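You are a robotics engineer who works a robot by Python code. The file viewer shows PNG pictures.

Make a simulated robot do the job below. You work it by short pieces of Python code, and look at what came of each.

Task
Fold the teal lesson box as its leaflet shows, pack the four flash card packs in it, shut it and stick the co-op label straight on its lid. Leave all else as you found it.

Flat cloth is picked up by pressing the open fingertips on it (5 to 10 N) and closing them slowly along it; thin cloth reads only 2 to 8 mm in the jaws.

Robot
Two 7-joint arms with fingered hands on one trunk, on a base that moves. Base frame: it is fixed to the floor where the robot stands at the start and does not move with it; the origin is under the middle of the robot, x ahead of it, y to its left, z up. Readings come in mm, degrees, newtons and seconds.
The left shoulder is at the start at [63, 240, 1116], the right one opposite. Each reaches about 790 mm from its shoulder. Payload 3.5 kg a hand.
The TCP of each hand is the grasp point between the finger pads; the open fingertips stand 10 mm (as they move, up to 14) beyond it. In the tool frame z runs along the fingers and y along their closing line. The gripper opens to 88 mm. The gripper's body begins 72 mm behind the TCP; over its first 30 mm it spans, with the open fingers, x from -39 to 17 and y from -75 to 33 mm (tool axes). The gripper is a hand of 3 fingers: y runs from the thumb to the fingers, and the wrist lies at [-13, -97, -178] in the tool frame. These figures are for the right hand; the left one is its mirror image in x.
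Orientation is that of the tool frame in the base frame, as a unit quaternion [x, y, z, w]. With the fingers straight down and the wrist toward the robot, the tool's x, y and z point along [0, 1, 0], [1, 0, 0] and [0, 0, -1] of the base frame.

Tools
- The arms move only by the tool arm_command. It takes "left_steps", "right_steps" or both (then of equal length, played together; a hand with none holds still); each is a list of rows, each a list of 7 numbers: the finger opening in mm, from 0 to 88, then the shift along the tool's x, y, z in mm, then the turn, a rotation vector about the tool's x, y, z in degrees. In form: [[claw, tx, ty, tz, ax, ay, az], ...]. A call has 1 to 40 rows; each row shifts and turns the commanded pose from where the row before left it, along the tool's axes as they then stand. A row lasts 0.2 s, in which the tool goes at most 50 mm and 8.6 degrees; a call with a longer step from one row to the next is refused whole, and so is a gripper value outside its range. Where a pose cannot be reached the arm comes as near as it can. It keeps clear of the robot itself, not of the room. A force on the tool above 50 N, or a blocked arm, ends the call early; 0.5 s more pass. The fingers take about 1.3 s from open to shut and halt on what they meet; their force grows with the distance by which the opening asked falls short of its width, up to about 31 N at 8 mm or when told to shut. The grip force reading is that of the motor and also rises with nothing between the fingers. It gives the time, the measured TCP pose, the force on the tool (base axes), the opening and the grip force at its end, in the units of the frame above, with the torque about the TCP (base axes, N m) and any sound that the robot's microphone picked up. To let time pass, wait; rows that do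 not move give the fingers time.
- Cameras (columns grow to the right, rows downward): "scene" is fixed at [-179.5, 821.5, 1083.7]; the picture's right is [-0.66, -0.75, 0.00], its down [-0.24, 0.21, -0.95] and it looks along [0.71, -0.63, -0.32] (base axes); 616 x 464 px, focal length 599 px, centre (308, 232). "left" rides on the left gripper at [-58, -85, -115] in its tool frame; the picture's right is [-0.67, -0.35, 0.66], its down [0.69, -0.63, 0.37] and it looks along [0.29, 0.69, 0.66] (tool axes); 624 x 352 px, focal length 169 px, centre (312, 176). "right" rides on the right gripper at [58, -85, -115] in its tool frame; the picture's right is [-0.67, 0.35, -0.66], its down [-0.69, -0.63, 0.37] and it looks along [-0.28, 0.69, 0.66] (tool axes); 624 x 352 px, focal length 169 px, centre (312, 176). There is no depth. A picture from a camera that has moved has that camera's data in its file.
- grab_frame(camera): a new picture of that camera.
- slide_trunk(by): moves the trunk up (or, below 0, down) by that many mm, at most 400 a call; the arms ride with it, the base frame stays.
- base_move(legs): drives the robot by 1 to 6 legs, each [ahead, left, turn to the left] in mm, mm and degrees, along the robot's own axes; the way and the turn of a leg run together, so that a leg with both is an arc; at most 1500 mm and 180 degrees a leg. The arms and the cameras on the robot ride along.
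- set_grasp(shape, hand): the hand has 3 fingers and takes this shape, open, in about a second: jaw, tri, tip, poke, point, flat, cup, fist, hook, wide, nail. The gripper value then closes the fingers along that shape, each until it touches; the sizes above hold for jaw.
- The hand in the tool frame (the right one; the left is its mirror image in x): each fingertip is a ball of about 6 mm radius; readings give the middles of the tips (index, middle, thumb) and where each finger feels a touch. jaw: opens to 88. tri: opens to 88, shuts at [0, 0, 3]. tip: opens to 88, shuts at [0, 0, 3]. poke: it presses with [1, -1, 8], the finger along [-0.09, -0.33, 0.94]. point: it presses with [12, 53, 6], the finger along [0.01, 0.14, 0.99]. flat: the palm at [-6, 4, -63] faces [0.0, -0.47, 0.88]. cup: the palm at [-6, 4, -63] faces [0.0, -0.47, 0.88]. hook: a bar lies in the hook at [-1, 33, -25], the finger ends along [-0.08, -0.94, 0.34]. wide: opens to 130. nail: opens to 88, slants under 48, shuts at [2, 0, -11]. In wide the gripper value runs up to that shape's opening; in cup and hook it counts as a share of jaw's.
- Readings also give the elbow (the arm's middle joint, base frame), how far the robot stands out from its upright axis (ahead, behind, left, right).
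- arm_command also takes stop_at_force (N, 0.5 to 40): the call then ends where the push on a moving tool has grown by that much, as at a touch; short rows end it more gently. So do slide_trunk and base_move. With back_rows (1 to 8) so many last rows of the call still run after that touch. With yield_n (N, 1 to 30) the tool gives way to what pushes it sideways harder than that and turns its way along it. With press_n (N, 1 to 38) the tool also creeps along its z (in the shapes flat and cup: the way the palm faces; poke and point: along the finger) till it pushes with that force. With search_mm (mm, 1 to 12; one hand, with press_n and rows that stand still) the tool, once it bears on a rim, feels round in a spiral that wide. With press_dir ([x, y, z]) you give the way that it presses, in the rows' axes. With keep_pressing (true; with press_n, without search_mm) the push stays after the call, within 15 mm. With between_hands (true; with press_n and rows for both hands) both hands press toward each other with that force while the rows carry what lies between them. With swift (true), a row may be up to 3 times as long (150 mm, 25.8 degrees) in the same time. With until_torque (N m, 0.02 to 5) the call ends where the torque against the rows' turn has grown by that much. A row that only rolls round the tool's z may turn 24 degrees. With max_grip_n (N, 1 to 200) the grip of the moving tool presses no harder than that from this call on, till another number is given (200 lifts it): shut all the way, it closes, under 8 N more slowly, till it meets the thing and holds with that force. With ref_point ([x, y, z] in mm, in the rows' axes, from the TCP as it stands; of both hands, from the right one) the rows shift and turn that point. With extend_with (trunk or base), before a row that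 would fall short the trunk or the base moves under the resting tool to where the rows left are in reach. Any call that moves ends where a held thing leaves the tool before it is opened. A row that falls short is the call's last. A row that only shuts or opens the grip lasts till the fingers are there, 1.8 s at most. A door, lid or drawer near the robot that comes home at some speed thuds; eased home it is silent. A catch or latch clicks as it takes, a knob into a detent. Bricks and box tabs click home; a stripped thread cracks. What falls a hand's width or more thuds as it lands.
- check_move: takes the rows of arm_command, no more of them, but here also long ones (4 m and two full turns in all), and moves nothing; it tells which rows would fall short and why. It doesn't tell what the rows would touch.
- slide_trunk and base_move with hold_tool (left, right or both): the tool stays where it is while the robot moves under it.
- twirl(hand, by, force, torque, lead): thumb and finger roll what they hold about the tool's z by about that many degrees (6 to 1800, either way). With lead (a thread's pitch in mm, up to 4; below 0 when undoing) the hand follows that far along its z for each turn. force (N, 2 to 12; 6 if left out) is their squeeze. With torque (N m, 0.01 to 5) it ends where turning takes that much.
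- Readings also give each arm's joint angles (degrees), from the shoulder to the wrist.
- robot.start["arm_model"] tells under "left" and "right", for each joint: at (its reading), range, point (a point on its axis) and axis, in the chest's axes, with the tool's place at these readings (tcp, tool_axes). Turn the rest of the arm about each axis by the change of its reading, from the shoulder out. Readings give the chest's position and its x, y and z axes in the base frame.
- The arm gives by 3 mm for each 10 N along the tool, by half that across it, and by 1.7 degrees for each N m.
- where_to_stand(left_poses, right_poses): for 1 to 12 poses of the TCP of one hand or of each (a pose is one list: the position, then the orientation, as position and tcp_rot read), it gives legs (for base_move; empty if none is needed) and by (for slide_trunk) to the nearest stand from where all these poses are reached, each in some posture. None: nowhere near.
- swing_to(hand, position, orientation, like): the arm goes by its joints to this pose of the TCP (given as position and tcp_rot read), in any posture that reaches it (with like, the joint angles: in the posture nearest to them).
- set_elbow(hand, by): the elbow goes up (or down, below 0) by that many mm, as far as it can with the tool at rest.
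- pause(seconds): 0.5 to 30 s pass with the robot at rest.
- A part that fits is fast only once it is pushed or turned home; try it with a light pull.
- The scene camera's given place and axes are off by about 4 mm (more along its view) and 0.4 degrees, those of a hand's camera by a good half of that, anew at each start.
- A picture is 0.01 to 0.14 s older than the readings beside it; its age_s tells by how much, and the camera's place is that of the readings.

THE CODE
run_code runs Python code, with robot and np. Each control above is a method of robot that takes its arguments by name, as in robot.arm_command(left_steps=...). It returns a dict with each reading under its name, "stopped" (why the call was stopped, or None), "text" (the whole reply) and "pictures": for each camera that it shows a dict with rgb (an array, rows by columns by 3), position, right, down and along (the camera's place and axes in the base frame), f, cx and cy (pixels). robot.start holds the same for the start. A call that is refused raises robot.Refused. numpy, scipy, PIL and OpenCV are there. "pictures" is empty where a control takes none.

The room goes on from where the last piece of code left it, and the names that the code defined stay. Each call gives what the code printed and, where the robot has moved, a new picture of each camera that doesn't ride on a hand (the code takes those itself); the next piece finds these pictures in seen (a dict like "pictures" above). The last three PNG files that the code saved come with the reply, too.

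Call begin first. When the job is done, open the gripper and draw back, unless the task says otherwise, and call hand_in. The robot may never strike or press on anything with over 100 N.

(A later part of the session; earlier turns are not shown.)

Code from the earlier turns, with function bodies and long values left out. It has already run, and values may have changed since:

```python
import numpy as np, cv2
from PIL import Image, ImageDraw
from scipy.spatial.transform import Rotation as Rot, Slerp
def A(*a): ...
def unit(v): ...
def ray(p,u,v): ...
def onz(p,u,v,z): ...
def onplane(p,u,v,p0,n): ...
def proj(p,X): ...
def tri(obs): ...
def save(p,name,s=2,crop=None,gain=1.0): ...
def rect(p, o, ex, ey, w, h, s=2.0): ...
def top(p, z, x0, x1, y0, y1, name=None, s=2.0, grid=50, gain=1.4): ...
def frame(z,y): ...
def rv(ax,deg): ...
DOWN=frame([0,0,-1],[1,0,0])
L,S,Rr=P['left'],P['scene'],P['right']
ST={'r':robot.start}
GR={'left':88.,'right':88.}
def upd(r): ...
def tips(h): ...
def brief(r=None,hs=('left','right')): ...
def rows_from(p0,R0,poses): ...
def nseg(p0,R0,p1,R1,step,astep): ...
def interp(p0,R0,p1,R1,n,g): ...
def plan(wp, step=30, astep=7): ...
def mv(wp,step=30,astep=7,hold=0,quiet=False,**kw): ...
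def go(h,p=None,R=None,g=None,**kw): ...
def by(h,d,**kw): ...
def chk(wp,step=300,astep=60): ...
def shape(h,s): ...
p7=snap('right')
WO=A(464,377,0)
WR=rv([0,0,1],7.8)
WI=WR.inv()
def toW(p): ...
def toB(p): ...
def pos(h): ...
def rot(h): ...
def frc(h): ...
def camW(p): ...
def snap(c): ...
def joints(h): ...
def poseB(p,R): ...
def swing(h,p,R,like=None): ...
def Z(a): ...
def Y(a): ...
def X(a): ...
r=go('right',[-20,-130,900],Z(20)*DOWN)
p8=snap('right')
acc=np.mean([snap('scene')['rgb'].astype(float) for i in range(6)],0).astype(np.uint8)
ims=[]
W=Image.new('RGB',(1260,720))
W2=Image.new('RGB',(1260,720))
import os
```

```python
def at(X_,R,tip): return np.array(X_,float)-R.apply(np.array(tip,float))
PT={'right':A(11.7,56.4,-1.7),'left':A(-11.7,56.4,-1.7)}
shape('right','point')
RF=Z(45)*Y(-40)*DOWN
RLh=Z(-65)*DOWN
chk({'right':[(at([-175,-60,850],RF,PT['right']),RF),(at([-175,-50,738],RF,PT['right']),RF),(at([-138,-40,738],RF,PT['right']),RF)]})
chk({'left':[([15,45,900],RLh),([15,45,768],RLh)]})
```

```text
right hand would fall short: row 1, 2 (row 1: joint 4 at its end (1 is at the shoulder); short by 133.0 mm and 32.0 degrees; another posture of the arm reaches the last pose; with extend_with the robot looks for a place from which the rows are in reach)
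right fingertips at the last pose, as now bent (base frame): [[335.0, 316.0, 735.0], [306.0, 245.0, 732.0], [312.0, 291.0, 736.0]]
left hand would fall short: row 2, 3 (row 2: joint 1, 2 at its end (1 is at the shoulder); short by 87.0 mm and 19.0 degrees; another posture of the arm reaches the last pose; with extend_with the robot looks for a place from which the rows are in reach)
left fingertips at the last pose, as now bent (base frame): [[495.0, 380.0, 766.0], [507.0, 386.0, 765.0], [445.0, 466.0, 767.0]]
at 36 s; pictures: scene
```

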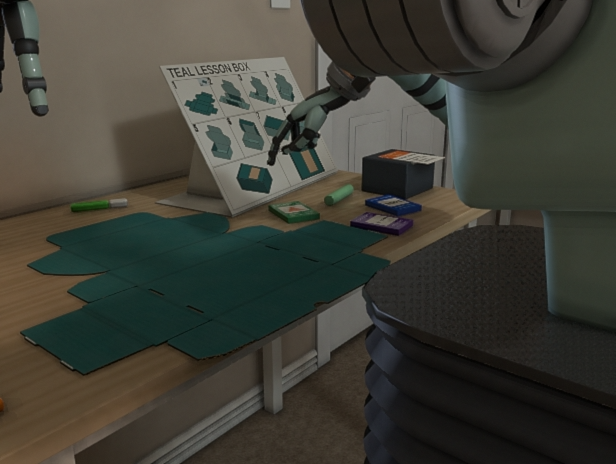

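```python
open('/workdir/lib4.py','w').write(r'''
from scipy.optimize import least_squares
AM=robot.start['arm_model']
def _rod(a,t):
    K=np.array([[0,-a[2],a[1]],[a[2],0,-a[0]],[-a[1],a[0],0]]); return np.eye(3)+np.sin(t)*K+(1-np.cos(t))*K@K
_M={h:dict(at=np.array(AM[h]['at']),pt=np.array(AM[h]['point']),ax=np.array([unit(a) for a in AM[h]['axis']]),tcp=np.array(AM[h]['tcp']),R=Rot.from_matrix(np.array(AM[h]['tool_axes']).T).as_matrix(),rg=np.array(AM[h]['range'])) for h in ('left','right')}
def chest(d=(0,0,0),yaw=0):
    c=toW(ST['r']['chest position'])+np.array(d,float); return c,Z(yaw).as_matrix()@WI.as_matrix()@np.array(ST['r']['chest axes']).T
def fk(h,q,ch=None):
    m=_M[h]; c,C=ch or chest(); R=C.copy(); t=c.copy(); pts=[];axs=[]
    for i in range(7):
        pts.append(R@m['pt'][i]+t); axs.append(R@m['ax'][i])
        Q=_rod(m['ax'][i],np.radians(q[i]-m['at'][i])); t=t+R@(m['pt'][i]-Q@m['pt'][i]); R=R@Q
    return R@m['tcp']+t,R@m['R'],np.array(pts),np.array(axs)
def qnow(h): return np.array(ST['r'][h+'_joint angles'],float)
def ik(h,p,R,q0=None,ch=None,it=80,center=0.15):
    m=_M[h]; q=np.array(qnow(h) if q0 is None else q0,float); ch=ch or chest(); Rm=R.as_matrix(); lo,hi=m['rg'][:,0]+3,m['rg'][:,1]-3
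    mid=(lo+hi)/2; half=(hi-lo)/2
    for k in range(it):
        x,Q,pts,axs=fk(h,q,ch)
        e=np.r_[np.array(p)-x,200*Rot.from_matrix(Rm@Q.T).as_rotvec()]
        J=np.vstack([np.cross(axs,x-pts).T,200*axs.T])
        w=np.ones(7)
        for _ in range(2):
            Jw=J*w; Ji=Jw.T@np.linalg.inv(Jw@Jw.T+100*np.eye(6)); dq=Ji@e
            if k<it-15: dq+=(np.eye(7)-Ji@Jw)@(-center*((q-mid)/half)**3)*w
            bad=((q>=hi)&(dq>0))|((q<=lo)&(dq<0)); w[bad]=0
            if not bad.any(): break
        dq=np.degrees(dq); s=np.abs(dq).max()
        if s>15: dq*=15/s
        q=np.clip(q+dq,lo,hi)
    x,Q,pts,axs=fk(h,q,ch)
    return q,float(np.linalg.norm(np.array(p)-x)),float(np.degrees(Rot.from_matrix(Rm@Q.T).magnitude())),pts
QH=[40,45,-10,105,70,-90,50]
def reach(h,poses,d=(0,0,0),q0=QH,yaw=0):
    q=q0
    for p,R in poses:
        q,e,a,pts=ik(h,p,R,q,chest(d,yaw))
        print(h[0],np.round(p).astype(int),'q',np.round(q).astype(int),'err %.0f %.0f'%(e,a),'elb',np.round(pts[3]).astype(int),'wr',np.round(pts[5]).astype(int))
    return q
''')
exec(open('/workdir/lib4.py').read())
for h in ('left','right'): print(fk(h,qnow(h))[0],pos(h)); print(fk(h,qnow(h))[2])
for d in [(0,0,0),(-80,0,0),(-80,0,80),(0,0,100)]:
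    print(d)
    reach('right',[(at([-175,-60,850],RF,PT['right']),RF),(at([-175,-50,738],RF,PT['right']),RF),(at([-50,-40,820],RF,PT['right']),RF)],d)
    reach('left',[([15,45,900],RLh),([15,45,768],RLh),([15,45,768],Z(-30)*DOWN)],d)
```

```text
[ -50.9  295.8 1031.7] [ -48.6  296.8 1028.7]
[[-409.3  168.5 1118.1]
 [-407.9  235.9 1117.8]
 [-402.3  313.5 1163.5]
 [-360.7  490.8 1273.5]
 [-278.4  443.  1261.6]
 [-147.9  308.7 1209.4]
 [-114.8  308.7 1165.5]]
[ -21.6 -127.7  903.4] [ -20.8 -128.   900.7]
[[-407.6 -177.5 1118.3]
 [-393.3 -243.3 1121. ]
 [-345.7 -293.7 1063. ]
 [-211.2 -395.2  933.2]
 [-160.3 -324.6  973.3]
 [-109.  -171.3 1081.4]
 [ -77.7 -160.5 1037.4]]
(0, 0, 0)
r [-197  -98  812] q [-23  40 -29 141  33 -16 -12] err 0 0 elb [-540 -424  913] wr [-321 -240  886]
r [-197  -88  700] q [-15  39 -42 117  30   6 -22] err 0 0 elb [-504 -419  890] wr [-321 -230  774]
r [-72 -78 782] q [  2  36 -32 122  35 -19   0] err 0 0 elb [-412 -409  864] wr [-196 -220  856]
l [ 15  45 900] q [ 66  48 -52 109  93 -75  24] err 0 0 elb [-148  389 1035] wr [ -14  138 1078]
l [ 15  45 768] q [ 53  40 -54  98  78 -63  10] err 0 0 elb [-180  372  958] wr [-14 138 946]
l [ 15  45 768] q [ 47  35 -52 107  51 -80  62] err 0 0 elb [-198  357  926] wr [-62 104 946]
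(-80, 0, 0)
r [-197  -98  812] q [ -6  41 -29 133  32 -21   4] err 0 0 elb [-534 -433  886] wr [-321 -240  886]
r [-197  -88  700] q [ -2  38 -40 110  25   1  -6] err 0 0 elb [-519 -415  870] wr [-321 -230  774]
r [-72 -78 782] q [ 19  39 -37 109  34 -15   9] err 0 0 elb [-406 -415  880] wr [-196 -220  856]
l [ 15  45 900] q [ 68  38 -45  87  98 -80   9] err 0 0 elb [-208  343 1021] wr [ -14  138 1078]
l [ 15  45 768] q [ 56  29 -45  75  86 -68  -7] err 0 0 elb [-238  319  952] wr [-14 138 946]
l [ 15  45 768] q [ 55  31 -51  87  56 -71  49] err 0 0 elb [-245  327  947] wr [-62 104 946]
(-80, 0, 80)
r [-197  -98  812] q [ -4  40 -37 117  31  -4  -8] err 0 0 elb [-526 -427  960] wr [-321 -240  886]
r [-197  -88  700] q [  5  35 -50  90  25  19 -14] err 0 0 elb [-486 -399  938] wr [-321 -230  774]
r [-72 -78 782] q [ 21  37 -45  93  33   2  -1] err 0 0 elb [-398 -400  952] wr [-196 -220  856]
l [ 15  45 900] q [ 60  32 -43  81  89 -74   0] err 0 0 elb [-227  329 1053] wr [ -14  138 1078]
l [ 15  45 768] q [ 51  21 -41  61  81 -61 -22] err 0 0 elb [-255  286  999] wr [-14 138 946]
l [ 15  45 768] q [ 49  23 -49  75  46 -59  39] err 0 0 elb [-268  300  990] wr [-62 104 946]
(0, 0, 100)
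r [-197  -98  812] q [-16  41 -40 119  24   5 -14] err 0 0 elb [-509 -427  998] wr [-321 -240  886]
r [-197  -88  700] q [ -5  35 -52  91  22  27 -22] err 0 0 elb [-458 -398  963] wr [-321 -230  774]
r [-72 -78 782] q [  7  36 -43 101  32   4 -10] err 0 0 elb [-391 -403  961] wr [-196 -220  856]
l [ 15  45 900] q [ 53  40 -50 102  81 -70  14] err 0 0 elb [-178  373 1061] wr [ -14  138 1078]
l [ 15  45 768] q [ 43  30 -51  82  72 -55  -7] err 0 0 elb [-213  338 1003] wr [-14 138 946]
l [ 15  45 768] q [ 36  26 -49  91  36 -65  47] err 0 0 elb [-244  325  975] wr [-62 104 946]
at 36 s; pictures: none, as the robot has not moved
```

```python
r=upd(robot.base_move(legs=[[-60,0,0]]))
r=upd(robot.slide_trunk(by=50)); brief(r)
q=reach('left',[([15,120,930],RLh)])
swing('left',[15,120,930],RLh,like=[float(x) for x in q])
pr=at([-190,-90,880],RF,PT['right'])
q=reach('right',[(pr,RF)])
swing('right',pr,RF,like=[float(x) for x in q])
print(ST['r']['chest position'],ST['r']['chest axes'])
```

```text
L p [-106.3  295.9 1078.6] z [-0.0, 0.0, -1.0] y [1.0, 0.0, -0.0] F [0.3 0.3 0.3] w 87.7 g 0.1
R p [ -77.1 -127.9  949.8] z [-0.0, -0.01, -1.0] y [0.94, 0.34, -0.0] F [ 0.  -0.5  0.9] w 0.0 g 0.0
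l [ 15 120 930] q [ 56  44 -40  89 101 -80   0] err 0 0 elb [-237  388 1059] wr [ -14  213 1108]
L p [ 14.7 119.4 931.8] z [0.0, 0.0, -1.0] y [0.42, -0.91, -0.0] F [0.5 0.7 0.3] w 87.7 g 0.1
left [56.9, 45.1, -40.6, 90.2, 101.4, -79.4, 0.5] elbow [-238.7  391.9 1062.1]
r [-212 -128  842] q [-14  47 -30 131  37 -10  -6] err 0 0 elb [-549 -457  965] wr [-336 -270  916]
R p [-211.7 -127.8  843.3] z [0.45, 0.45, -0.77] y [0.55, 0.54, 0.64] F [-0.3  0.8  0.1] w 0.0 g 0.0
right [-13.6, 47.9, -30.4, 131.0, 31.7, -10.0, -0.2] elbow [-546.1 -460.9  965.2]
[-52.2, 300.4, 1175.4] [[0.9838, 0.1395, -0.1124], [-0.1404, 0.9901, 0.0002], [0.1113, 0.0156, 0.9937]]
at 45 s; pictures: scene
```

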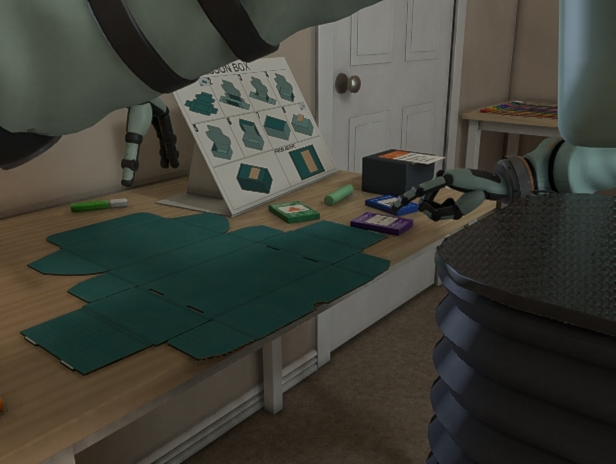

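```python
r=go('left',[15,45,790],RLh,g=66,hold=2)
r=go('left',[15,45,755],stop_at_force=3,step=3)
print(r['text']); print(tips('left'))
```

```text
L p [ 17.3  46.  788.3] z [0.0, 0.0, -1.0] y [0.42, -0.91, -0.0] F [-0.2 -0.3  0. ] w 67.1 g 0.1
   off left [ 2.3  1.  -1.7] 0.2
STOPPED: stopped in row 8 (left hand): the force on the tool changed by as much as was asked; the commanded pose now lies on the row's line, as far along as the tool got
   left_touch : [None, [6.5, 39.6, 10.1], None]
L p [ 13.1  44.7 773.6] z [0.0, 0.0, -1.0] y [0.42, -0.91, 0.0] F [ 0.2 -0.   1.2] w 67.3 g 0.0
   off left [-1.9 -0.3 18.6] 0.2
time_s: 48.5
left_position: [470.9, 423.1, 773.6]
left_tcp_rot: [0.959, 0.283, 0.002, 0.0]
left_force: [0.2, 0.0, 1.2]
left_moment: [-0.05, -0.06, -0.04]
left_gripper_width: 67.3
left_grasp_force: 0.0
left_shape: jaw
left_fingertips: [[-4.9, 38.5, 3.3], [8.8, 38.1, 4.1], [-0.2, -39.9, 3.0]]
left_touch: [-, [6.5, 39.6, 10.1], -]
left_joint angles: [50.4, 25.8, -46.9, 70.4, 83.0, -62.1, -13.2]
left_elbow: [180.3, 655.4, 987.2]
right_position: [271.4, 221.2, 842.8]
right_tcp_rot: [0.301, 0.892, 0.321, 0.107]
right_force: [-1.1, 1.0, 0.1]
right_moment: [0.03, -0.02, -0.02]
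right_gripper_width: 0.0
right_grasp_force: 0.0
right_shape: point
right_fingertips: [[11.2, 52.3, -0.3], [-7.7, -6.2, -47.5], [14.9, 25.7, -22.4]]
right_joint angles: [-13.6, 48.0, -30.5, 131.0, 31.7, -10.0, -0.1]
right_elbow: [-17.2, -150.2, 965.0]
left joints allow a turn about the tool's z of: [50.0, -130.0]
trunk travel left (down, up): [-251.0, 203.0]
robot x, y, heading: [-57.6, 299.5, 8.0]
stands out: [582.0, 246.0, 391.0, 530.0]
chest position: [-51.6, 300.0, 1175.2]
chest axes: [[0.9838, 0.1396, -0.1123], [-0.1404, 0.9901, 0.0006], [0.1113, 0.0151, 0.9937]]
stopped in row 8 (left hand): the force on the tool changed by as much as was asked; the commanded pose now lies on the row's line, as far along as the tool got
[[ 25.    7.8 770.3]
 [ 37.2  14.  769.6]
 [ -4.   80.8 770.6]]
at 49 s; pictures: scene
```

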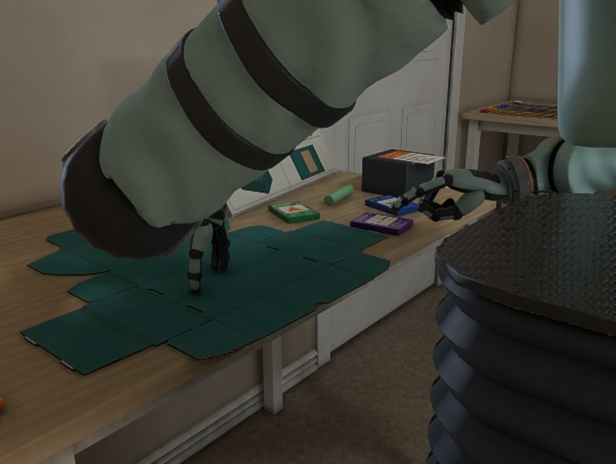

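```python
def press(h,n=10,rows=4,**kw):
    r=upd(robot.arm_command(**{h+'_steps':[[GR[h],0,0,0,0,0,0]]*rows},press_n=n,keep_pressing=True,**kw)); brief(r,(h,)); return r
r=press('left',10); print(tips('left'))
PT={'right':A(11.2,52.3,-0.3),'left':A(-11.2,52.3,-0.3)}
r=mv({'right':[(at([-180,-55,738],RF,PT['right']),RF),(at([-140,-40,738],RF,PT['right']),RF)]},step=20)
print(tips('right')); brief()
p=snap('right'); save(p,'a.png',gain=1.5)
p=snap('left'); save(p,'b.png',gain=1.5)
```

```text
left_touch : [None, [7.2, 39.1, 9.5], [-2.6, -44.2, 9.3]]
L p [ 14.   44.7 771.4] z [0.01, -0.0, -1.0] y [0.42, -0.91, 0.01] F [ 1.3  0.7 10.4] w 67.0 g 0.1
[[ 25.8   7.7 768.3]
 [ 40.5  14.4 768.8]
 [ -3.   80.8 768.2]]
   left_touch : [None, [7.5, 40.2, 10.3], [-3.4, -44.7, 8.8]]
R p [-159.6  -73.5  702.8] z [0.45, 0.45, -0.77] y [0.54, 0.54, 0.64] F [ 0.2  0.9 -0.3] w 0.0 g 0.1
   off right [ 0.7  2.6 -1.4] 0.2
[[-139.1  -37.5  736.6]
 [-179.  -103.9  735.2]
 [-166.2  -59.3  736.5]]
   left_touch : [None, [7.5, 40.2, 10.3], [-3.4, -44.7, 8.8]]
L p [ 14.3  45.1 771.5] z [0.01, -0.01, -1.0] y [0.43, -0.9, 0.01] F [ 0.7  0.  10.7] w 67.3 g 0.1
R p [-159.6  -73.5  702.8] z [0.45, 0.45, -0.77] y [0.54, 0.54, 0.64] F [ 0.2  0.9 -0.3] w 0.0 g 0.1
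at 52 s; pictures: scene, a.png, b.png
```

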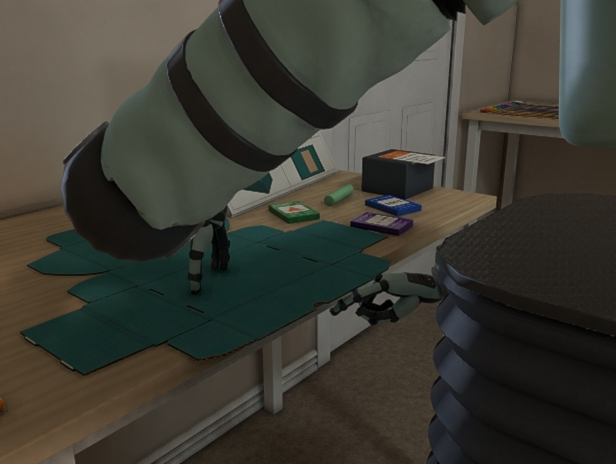

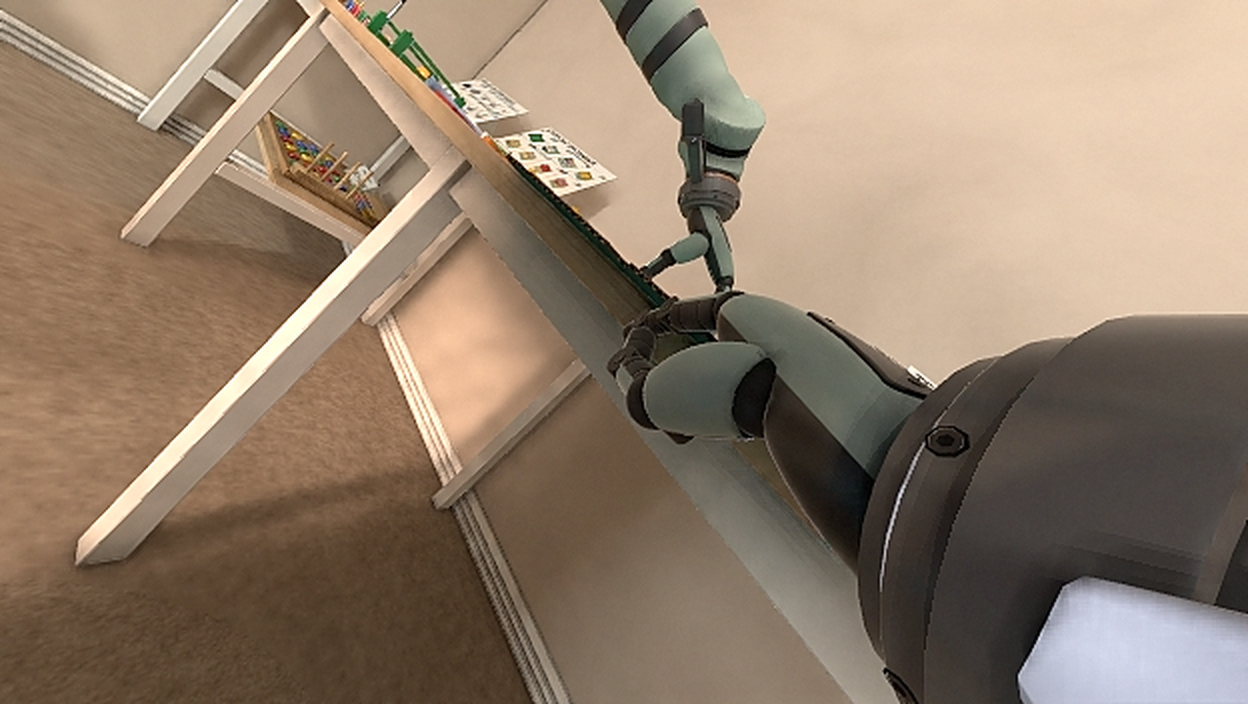

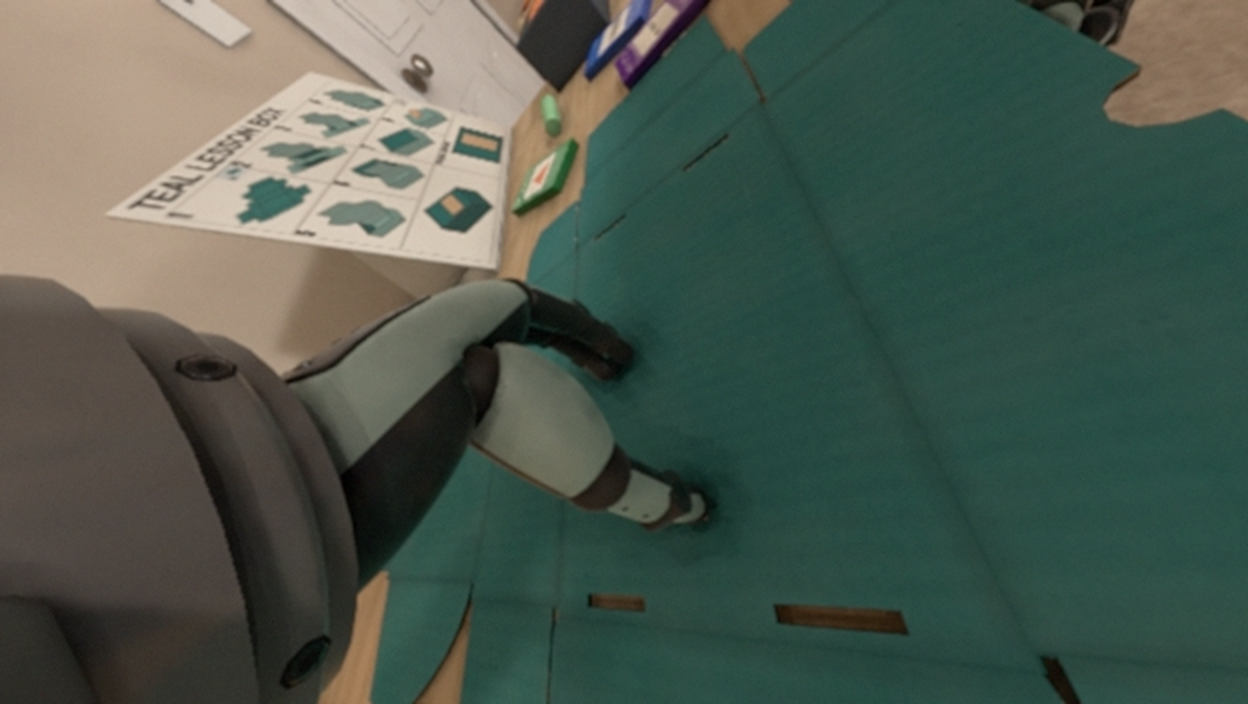

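```python
def ftip(th,r=60,off=8,y=-40,cx=-73,cz=761):
    t=np.radians(th); return A(cx-r*np.cos(t)-off*np.sin(t),y,cz+r*np.sin(t)-off*np.cos(t))
def tipgo(h,pts,R,tp=None,**kw):
    tp=PT[h] if tp is None else tp
    return mv({h:[(at(p,R,tp),R) for p in pts]},**kw)
tipgo('right',[[-133,-40,738]],RF,quiet=True)
for ths in ([0],[10,20],[30,40],[50,60]):
    r=tipgo('right',[ftip(t) for t in ths],RF,step=6,hold=3,quiet=True)
    print(ths[-1],frc('right'),frc('left'),r.get('right_touch'),tips('right')[0])
p=snap('left'); save(p,'b.png',gain=1.5)
```

```text
0 [-1.5 -0.9 -3.1] [-0.8 -0.9 10.6] [[7.7, 50.8, -32.8], None, None] [-134.6  -41.2  752.3]
20 [-2.  -2.2 -3. ] [ 1.8 -0.7 11.1] [[8.4, 52.9, -28.8], None, None] [-131.4  -40.1  775.1]
40 [-0.5 -1.  -2.9] [0.  3.  5.6] [[9.6, 57.9, -3.0], None, None] [-125.9  -38.2  792.9]
60 [-2.9  0.5 -3. ] [ 1.3 -3.1  9.5] [[7.9, 58.9, -2.4], None, None] [-109.1  -40.6  810.4]
at 60 s; pictures: scene, b.png
```

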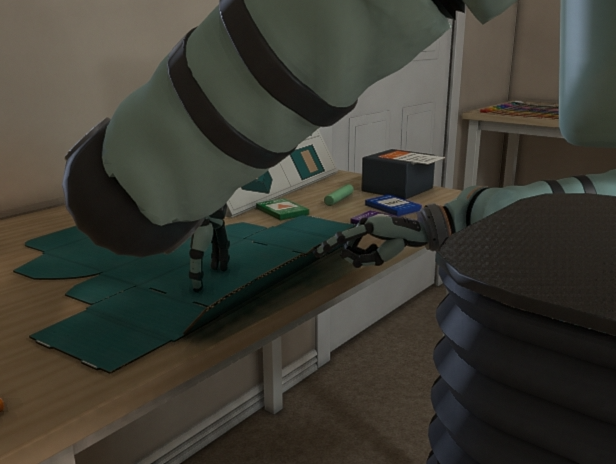

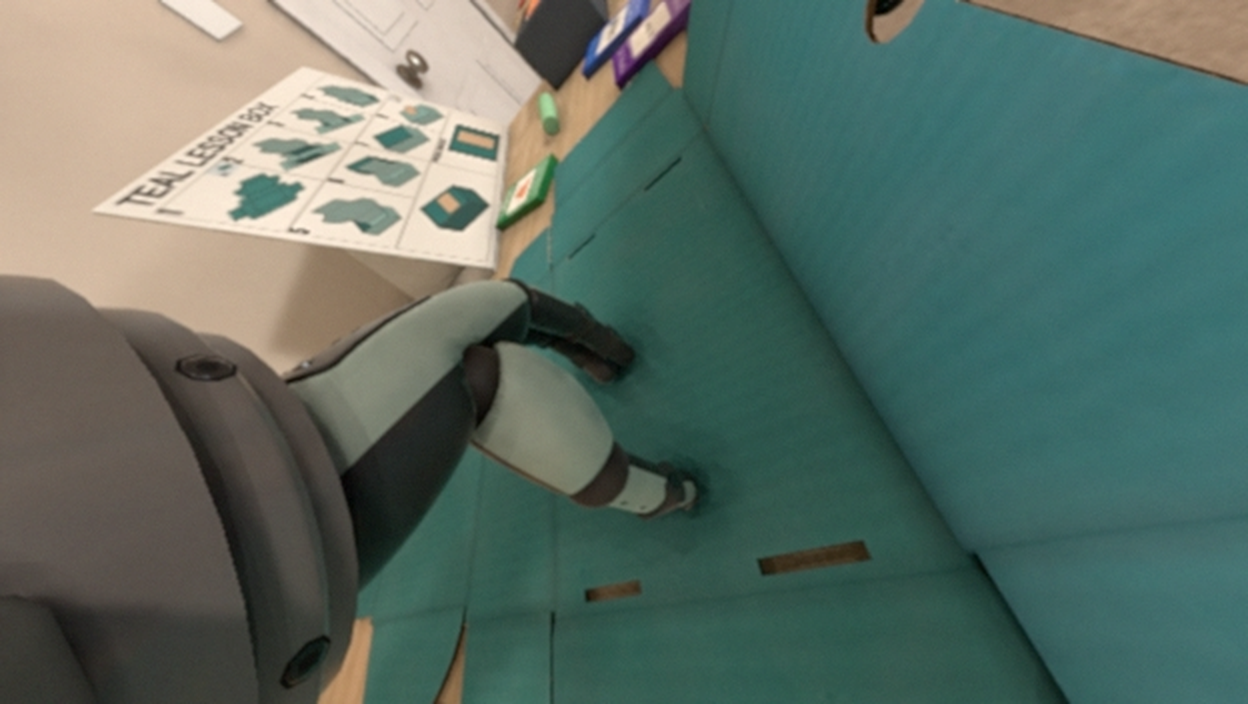

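```python
print(r['text']); print(tips('left'))
s=snap('scene'); top(s,760,-200,420,-420,380,'a.png',s=1.6,gain=1.8)
save(s,'b.png',s=3,crop=(0,180,440,400),gain=1.8)
top(p,762,-150,200,-300,150,'c.png',s=2.5,gain=1.5)
```

```text
time_s: 60.1
left_position: [471.6, 421.2, 772.9]
left_tcp_rot: [0.959, 0.282, -0.002, 0.0]
left_force: [1.7, -2.9, 9.5]
left_mean force: [2.12, -2.39, 8.88]
left_still pressing with: 10
left_moment: [0.17, 0.13, 0.0]
left_gripper_width: 64.6
left_grasp_force: 1.0
left_shape: jaw
left_fingertips: [[-4.8, 37.8, 4.0], [9.0, 37.7, 3.2], [0.6, -32.8, 3.0]]
left_touch: [-, [8.0, 38.9, 9.6], [-2.6, -38.2, 9.9]]
left_joint angles: [50.7, 25.5, -46.8, 69.5, 83.5, -62.3, -13.5]
left_elbow: [181.7, 648.5, 989.1]
right_position: [345.2, 283.4, 776.1]
right_tcp_rot: [0.3, 0.89, 0.326, 0.113]
right_force: [-2.9, 0.1, -3.0]
right_mean force: [-2.42, -0.44, -3.15]
right_moment: [-0.12, -0.04, 0.09]
right_gripper_width: 80.6
right_grasp_force: 0.1
right_shape: point
right_fingertips: [[10.3, 53.1, 0.0], [-7.7, -6.2, -47.5], [14.9, 25.7, -22.4]]
right_touch: [[7.9, 58.9, -2.4], -, -]
right_joint angles: [4.4, 35.6, -40.1, 107.7, 28.4, -5.7, -1.0]
right_elbow: [60.4, -88.0, 915.5]
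right joints allow a turn about the tool's z of: [40.0, -150.0]
trunk travel left (down, up): [-251.0, 203.0]
robot x, y, heading: [-57.6, 299.5, 8.0]
stands out: [583.0, 247.0, 389.0, 477.0]
chest position: [-53.1, 299.8, 1175.2]
chest axes: [[0.9839, 0.1397, -0.1118], [-0.1404, 0.9901, 0.001], [0.1108, 0.0147, 0.9937]]
[[ 25.1   6.5 768.9]
 [ 37.6  12.4 769.6]
 [  0.2  72.7 769.9]]
at 60 s; pictures: a.png, b.png, c.png
```

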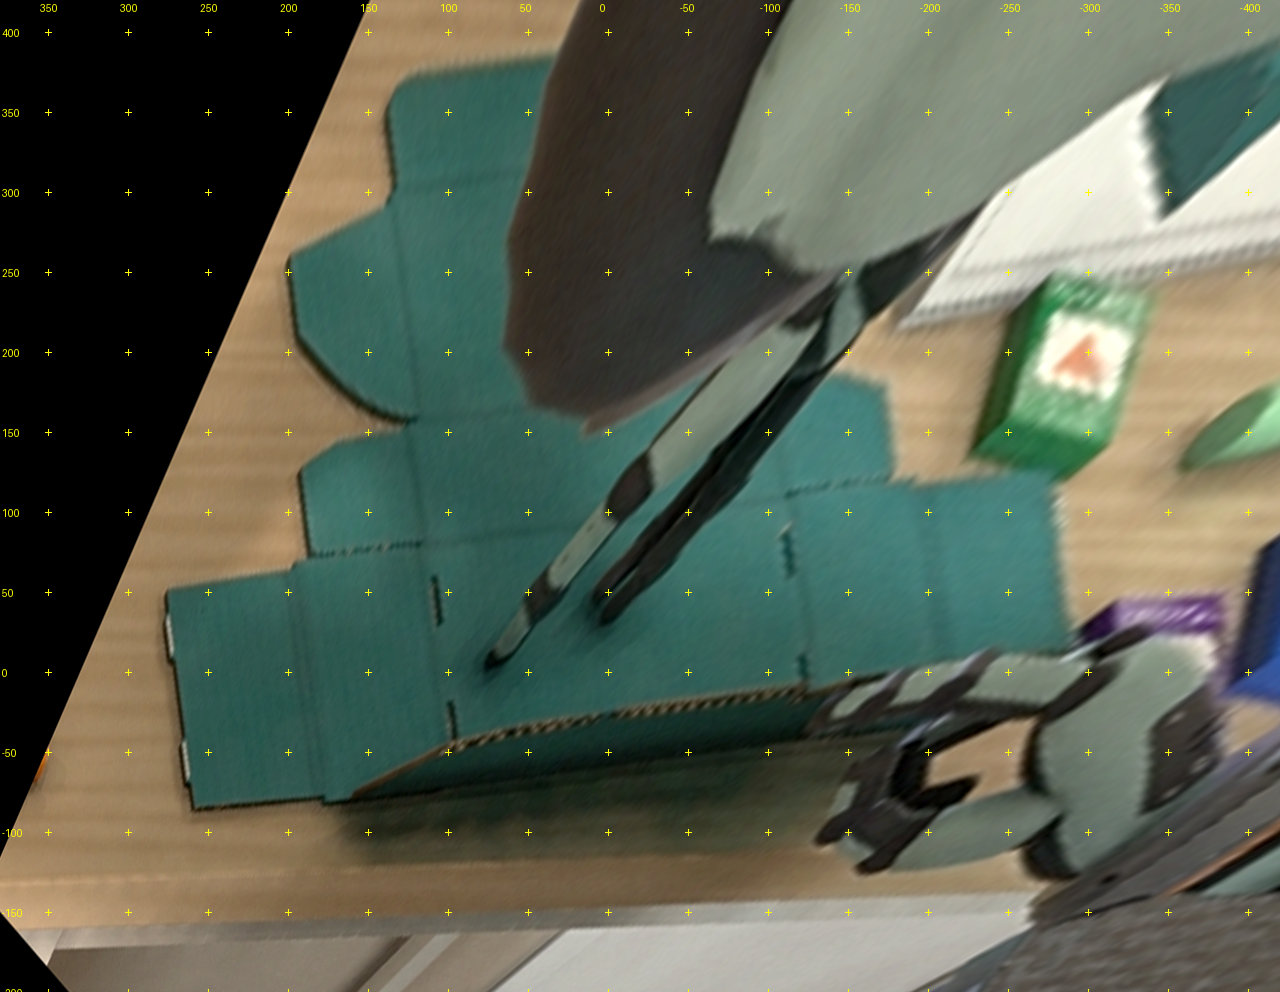

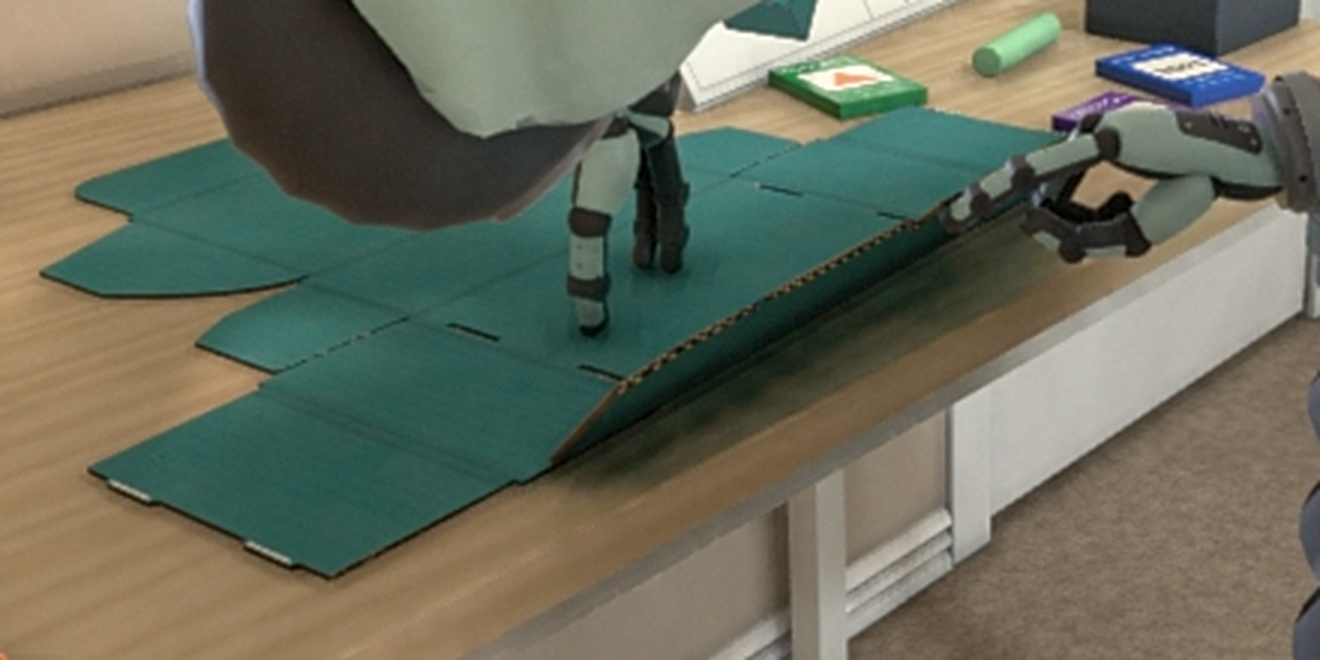

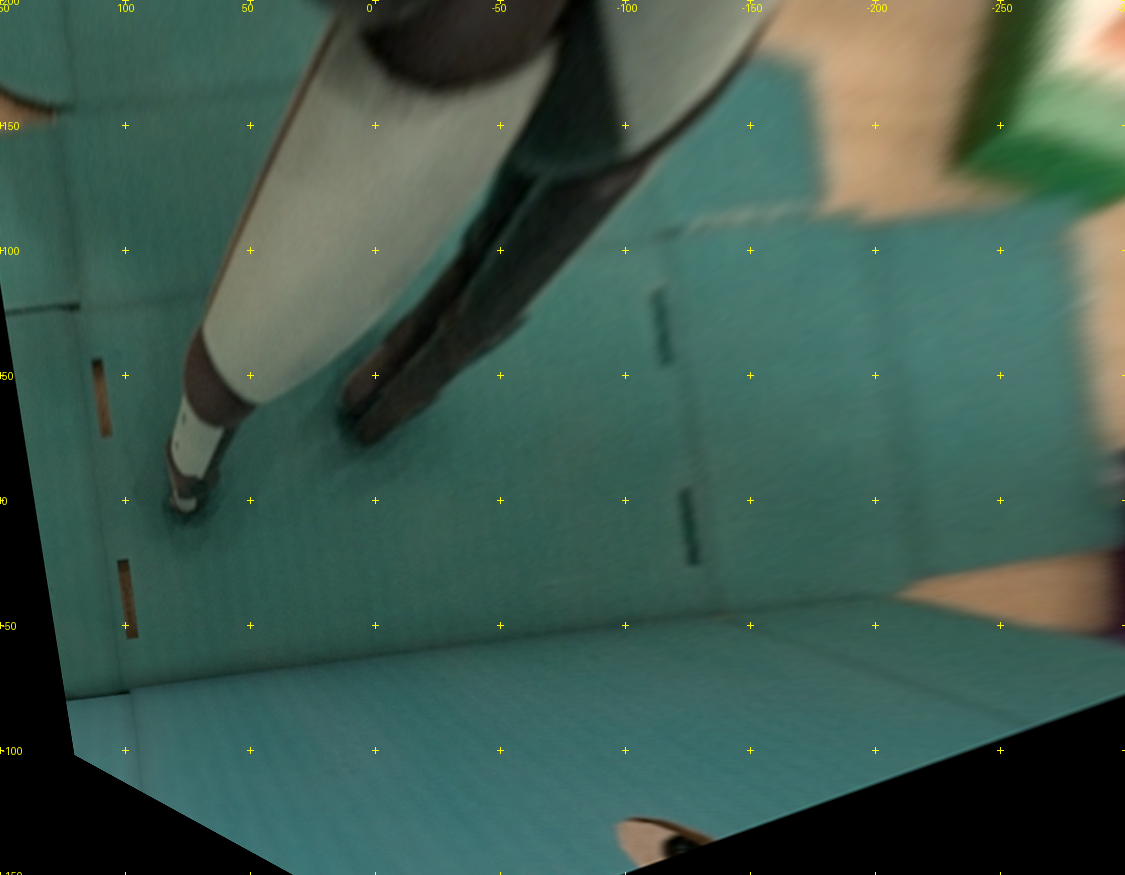

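```python
open('/workdir/lib5.py','w').write(r'''
def at(X_,R,tip): return np.array(X_,float)-R.apply(np.array(tip,float))
PT={'right':A(11.2,52.3,-0.3),'left':A(-11.2,52.3,-0.3)}
def press(h,n=10,rows=4,**kw):
    r=upd(robot.arm_command(**{h+'_steps':[[GR[h],0,0,0,0,0,0]]*rows},press_n=n,keep_pressing=True,**kw)); brief(r,(h,)); return r
def tipgo(h,pts,R,tp=None,**kw):
    tp=PT[h] if tp is None else tp
    return mv({h:[(at(p,R,tp),R) for p in pts]},**kw)
# ---- box model. box frame: x to the back wall, y left, z up, origin on the mid plane of the bottom
HD,HW,HH=74.5,116.5,77.
def T(R=None,t=(0,0,0)):
    M=np.eye(4); M[:3,3]=t
    if R is not None: M[:3,:3]=R.as_matrix()
    return M
def hinge(p,ax,deg): return T(t=p)@T(rv(ax,deg))@T(t=-np.array(p,float))
def boxpolys(b):
    g=lambda k:b.get(k,0.)
    B=T(Z(g('yaw'))*Y(g('pitch'))*X(g('roll')),(g('x'),g('y'),b.get('z',761.)))
    out={}
    def add(n,M,pts): out[n]=(M@np.c_[np.array(pts,float),np.zeros(len(pts)),np.ones(len(pts))].T).T[:,:3]
    add('base',B,[(-HD,-HW),(-HD,HW),(HD,HW),(HD,-HW)])
    F=B@hinge((-HD,0,0),(0,1,0),g('f')); K=B@hinge((HD,0,0),(0,-1,0),g('b'))
    add('f',F,[(-HD,-112.5),(-HD,112.5),(-HD-HH,112.5),(-HD-HH,-112.5)])
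    add('b',K,[(HD,-112.5),(HD,112.5),(HD+HH,112.5),(HD+HH,-112.5)])
    x1=HD+HH; x2=x1+147
    Ld=K@hinge((x1,0,0),(0,-1,0),g('lid')); add('lid',Ld,[(x1,-105.5),(x1,105.5),(x2,105.5),(x2,-105.5)])
    Tk=Ld@hinge((x2,0,0),(0,-1,0),g('tuck')); add('tuck',Tk,[(x2,-100.5),(x2,100.5),(x2+58,100),(x2+66,95),(x2+69,86),(x2+69,-86),(x2+66,-95),(x2+58,-100)])
    for s,n in ((1,'l'),(-1,'r')):
        for M,sx,k in ((F,-1,'ef'),(K,1,'eb')):
            add(k+n,M@hinge((0,s*112.5,0),(s,0,0),g(k+n)),[(sx*(HD+3),s*112.5),(sx*(HD+3),s*182.5),(sx*(HD+59),s*182.5),(sx*(HD+72),s*158),(sx*(HD+75),s*112.5)])
        S_=B@hinge((0,s*HW,0),(s,0,0),g('s'+n)); add('s'+n,S_,[(-75.5,s*HW),(-75.5,s*194),(75.5,s*194),(75.5,s*HW)])
        I_=S_@hinge((0,s*194,0),(s,0,0),g('i'+n)/2)@hinge((0,s*200.5,0),(s,0,0),g('i'+n)/2); add('i'+n,I_,[(-71.5,s*200.5),(-69,s*276),(69,s*276),(71.5,s*200.5)])
        add('d'+n,Ld@hinge((0,s*105.5,0),(s,0,0),g('d'+n)),[(x1+2,s*105.5),(x1+11,s*128),(x1+30,s*151),(x1+62,s*174),(x1+114,s*175),(x1+138,s*105.5)])
        for sx in (-1,1): add('slot%d%s'%(sx,n),B,[(sx*25,s*108),(sx*25,s*112),(sx*55,s*112),(sx*55,s*108)])
    return out
def over(p,b,name=None,s=2,crop=None,gain=1.6,only=None,pts=None):
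    im=save(p,'/tmp/t.png',s=s,crop=crop,gain=gain); d=ImageDraw.Draw(im); o=np.array(crop[:2]) if crop else np.zeros(2)
    for n,P_ in boxpolys(b).items():
        if only and n not in only: continue
        for i in range(len(P_)):
            a_,b_=P_[i],P_[(i+1)%len(P_)]; k=max(2,int(np.linalg.norm(b_-a_)/4))
            Q=a_+(b_-a_)*np.linspace(0,1,k)[:,None]; Q=Q[(Q-p['position'])@p['along']>5]
            for u,v in (proj(p,Q)-o)*s if len(Q) else []: d.ellipse([u-.7,v-.7,u+.7,v+.7],fill=(255,255,0))
    for q in ([] if pts is None else pts):
        u,v=(proj(p,q)-o)*s; d.ellipse([u-3,v-3,u+3,v+3],outline=(255,0,0))
    if name: im.save(name)
    return im
def fitbox(b,obs,free,verbose=True):
    # obs: (picture, panel, vertex index, u, v)
    def res(x):
        bb={**b,**dict(zip(free,x))}; Pq=boxpolys(bb)
        return np.concatenate([proj(p,Pq[n][i])-(u,v) for p,n,i,u,v in obs])
    o=least_squares(res,[b.get(k,761. if k=='z' else 0.) for k in free]); bb={**b,**{k:round(float(v),1) for k,v in zip(free,o.x)}}
    if verbose: print({k:bb[k] for k in free},'res',np.round(o.fun,1))
    return bb
def scn(n=3):
    ps=[snap('scene') for i in range(n)]; p=ps[-1]; p['rgb']=np.mean([q['rgb'].astype(float) for q in ps],0).astype(np.uint8); return p
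''')
exec(open('/workdir/lib5.py').read())
bx=dict(x=-4,y=-2,yaw=0); 
c=(0,170,440,400)
s0=camW(S)
bx=fitbox(bx,[(s0,'il',1,168/2,748/2),(s0,'il',2,41/2,665/2),(s0,'ir',1,775/2,473/2),(s0,'ir',2,645/2,441/2),(s0,'dl',4,54/2,530/2),(s0,'ebl',2,135/2,581/2),(s0,'efl',2,398/2,718/2)],['x','y','yaw','z'])
over(s0,bx,'a.png',s=3,crop=c)
r=tipgo('right',[[-140,-45,800],[-175,-60,800]],RF,step=8)
s=scn()
over(s,dict(x=14,y=-9,yaw=7.5,f=20,z=bx['z']),'b.png',s=3,crop=c)
```

```text
{'x': 5.4, 'y': 0.2, 'yaw': 0.4, 'z': 758.5} res [ 0.5 -0.3 -0.3 -1.   0.   0.8  0.7  0.7 -1.   0.5  0.1  0.5 -0.1 -0.5]
   left_touch : [None, [8.0, 39.0, 9.8], [-3.2, -39.0, 9.9]]
R p [-195.6  -94.1  764.6] z [0.45, 0.46, -0.77] y [0.55, 0.54, 0.64] F [-0.5  0.6  0. ] w 0.1 g 0.0
   off right [-0.3  2.  -1.6] 0.4
at 63 s; pictures: scene, a.png, t.png, b.png
```

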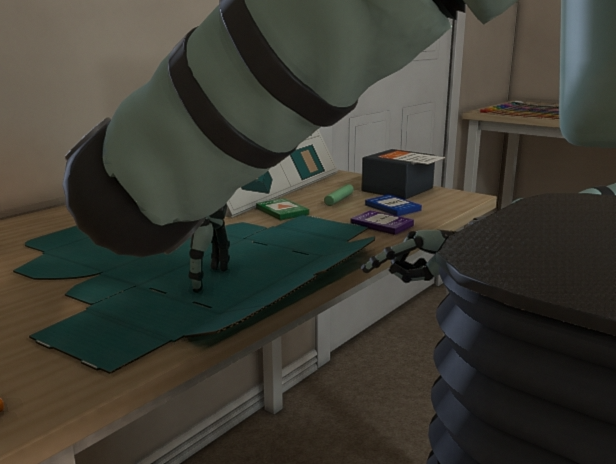

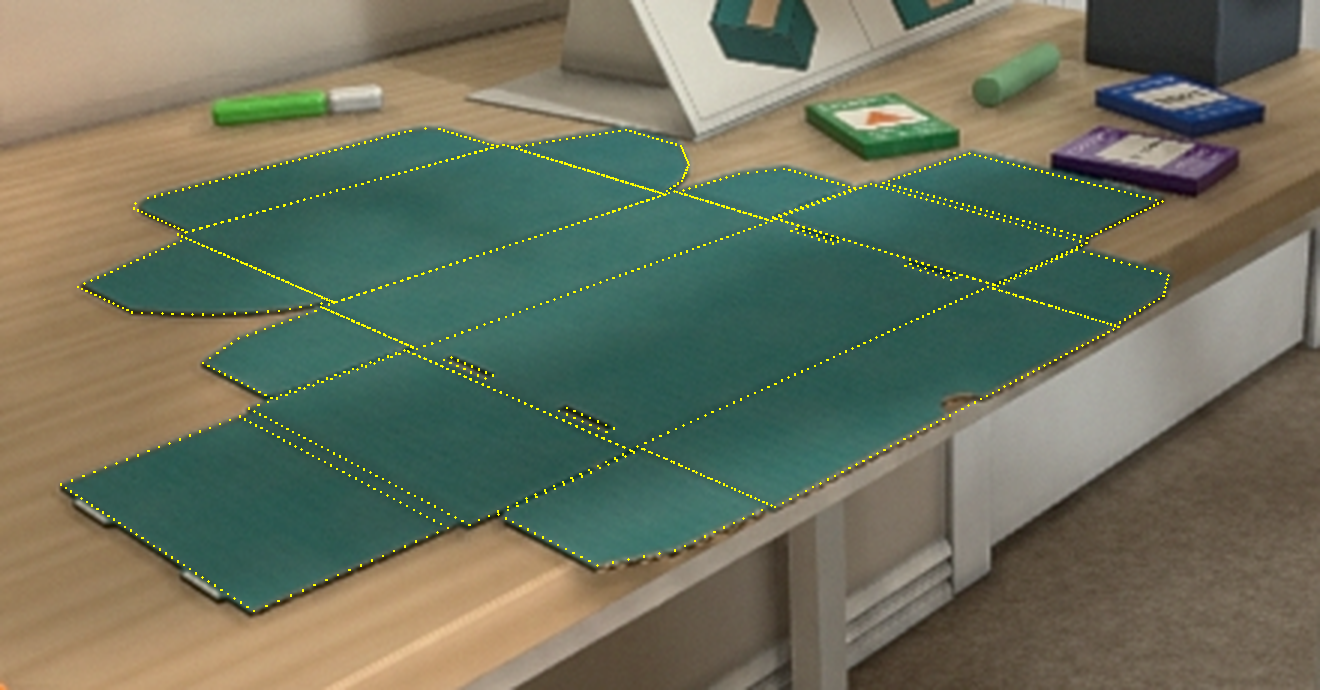

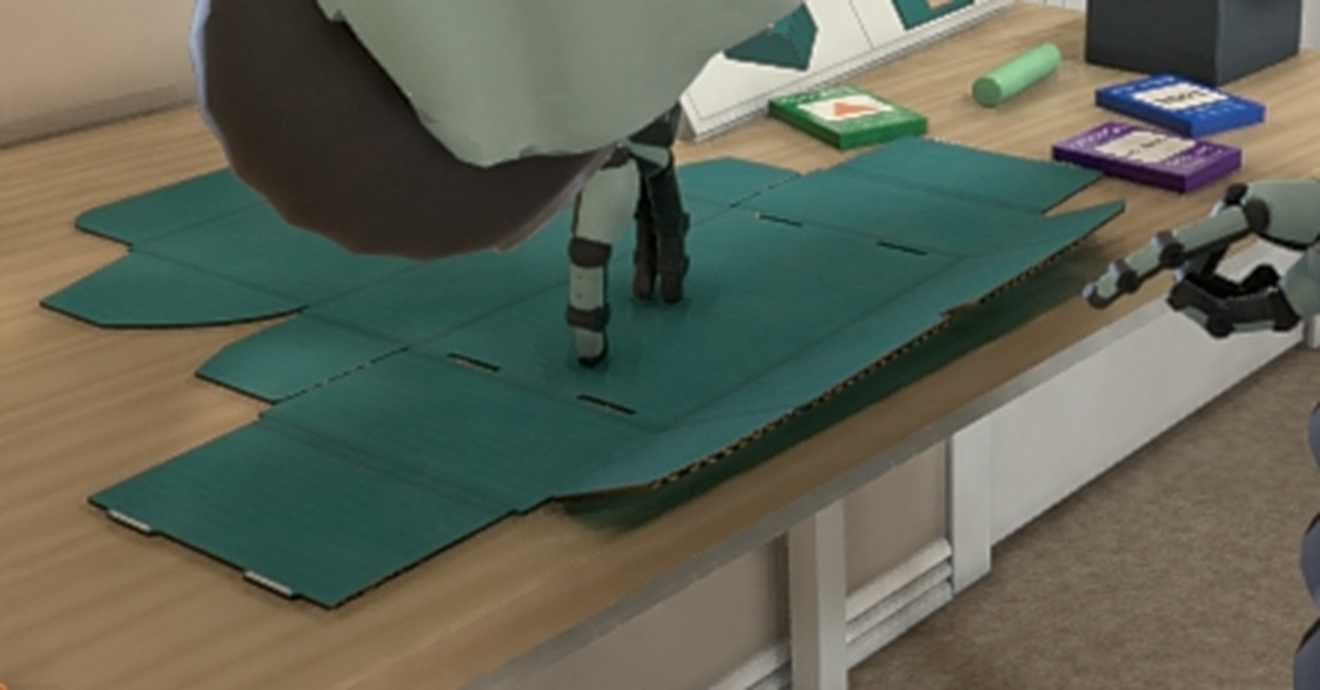

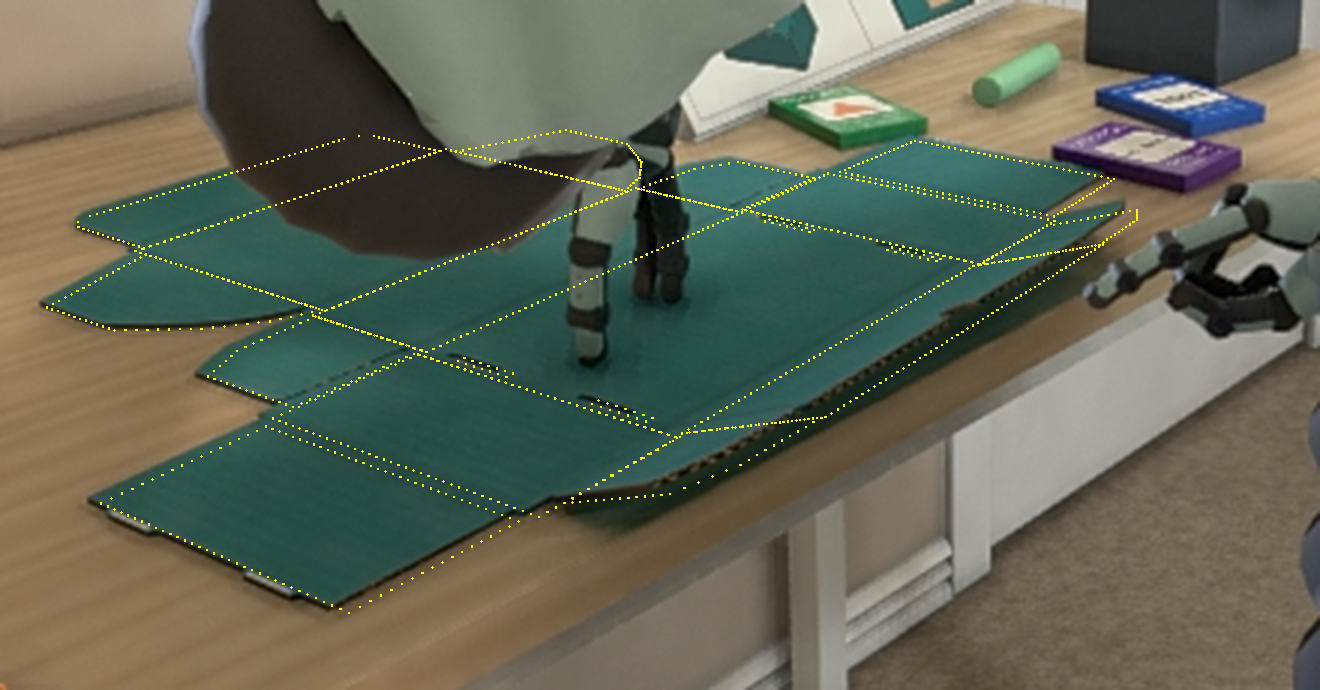

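```python
_camW=camW
def scn(n=3):
    ps=[snap('scene') for i in range(n)]; p=ps[-1]; p['rgb']=np.mean([q['rgb'].astype(float) for q in ps],0).astype(np.uint8)
    p['position']=p['position']+A(-2.5,1,3.5); return p
s=scn()
bx=fitbox(dict(x=18,y=-6,yaw=7.5,f=24,z=762),[(s,'il',1,330/3,170+606/3),(s,'il',2,89/3,170+499/3),(s,'ir',1,1103/3,170+172/3),(s,'ir',2,908/3,170+138/3),(s,'dl',4,40/3,170+302/3),(s,'ebl',2,195/3,170+374/3),(s,'efl',2,656/3,170+482/3),(s,'efr',2,1122/3,170+201/3)],['x','y','yaw','f'])
by('left',[0,0,25],quiet=True)
R=Z(-90+bx['yaw'])*DOWN
go('left',[bx['x']-5,bx['y'],790],R,g=88,hold=2)
go('left',[bx['x']-5,bx['y'],760],stop_at_force=3,step=3)
press('left',7)
r=go('left',[-5,20,pos('left')[2]],Z(-90)*DOWN,step=3,astep=1,press_n=7)
print(tips('left'))
s=scn(); over(s,{**bx,'x':0,'y':20,'yaw':0},'b.png',s=3,crop=c,pts=tips('left'))
p=snap('left'); over(p,{**bx,'x':0,'y':20,'yaw':0},'a.png')
```

```text
{'x': 18.9, 'y': -7.2, 'yaw': 7.4, 'f': 22.4} res [ 1.2 -0.   0.1 -0.5  0.1  1.7 -0.8  0.3 -0.6  0.6  0.9 -0.6 -1.5  0.   0.3  0.6]
STOPPED: stopped in row 1 (left hand): the held thing left the tool; the commanded pose is now the measured one
L p [ 12.8  44.6 789.1] z [-0.0, -0.0, -1.0] y [0.42, -0.91, 0.0] F [-0.  -0.1  0. ] w 64.3 g 0.1
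   off left [-0.7  1.7 -8.8] 0.3
L p [ 15.8  -6.1 792. ] z [-0.0, 0.0, -1.0] y [0.13, -0.99, -0.0] F [ 0.1 -0.7  0. ] w 82.2 g 0.1
   off left [1.9 1.1 2. ] 0.3
STOPPED: stopped in row 8 (left hand): the force on the tool changed by as much as was asked; the commanded pose now lies on the row's line, as far along as the tool got
L p [ 14.7  -7.6 772.3] z [-0.0, 0.0, -1.0] y [0.13, -0.99, -0.0] F [-0.1 -0.6  0.4] w 82.3 g 0.0
   off left [ 0.8 -0.4 12.3] 0.0
   left_touch : [None, [8.5, 53.0, 8.4], None]
L p [ 14.2  -6.4 771.1] z [0.0, -0.01, -1.0] y [0.13, -0.99, 0.01] F [0.4 1.6 7.1] w 82.2 g 0.1
   left_touch : [None, [7.2, 50.7, 10.0], None]
L p [ -4.6  18.7 772.4] z [0.0, -0.0, -1.0] y [0.0, -1.0, 0.0] F [ 1.7 -3.4  5.5] w 86.5 g 0.1
[[ -9.2 -29.6 770. ]
 [  4.6 -29.8 769. ]
 [ -4.5  70.3 770.9]]
at 71 s; pictures: scene, b.png, t.png, a.png
```

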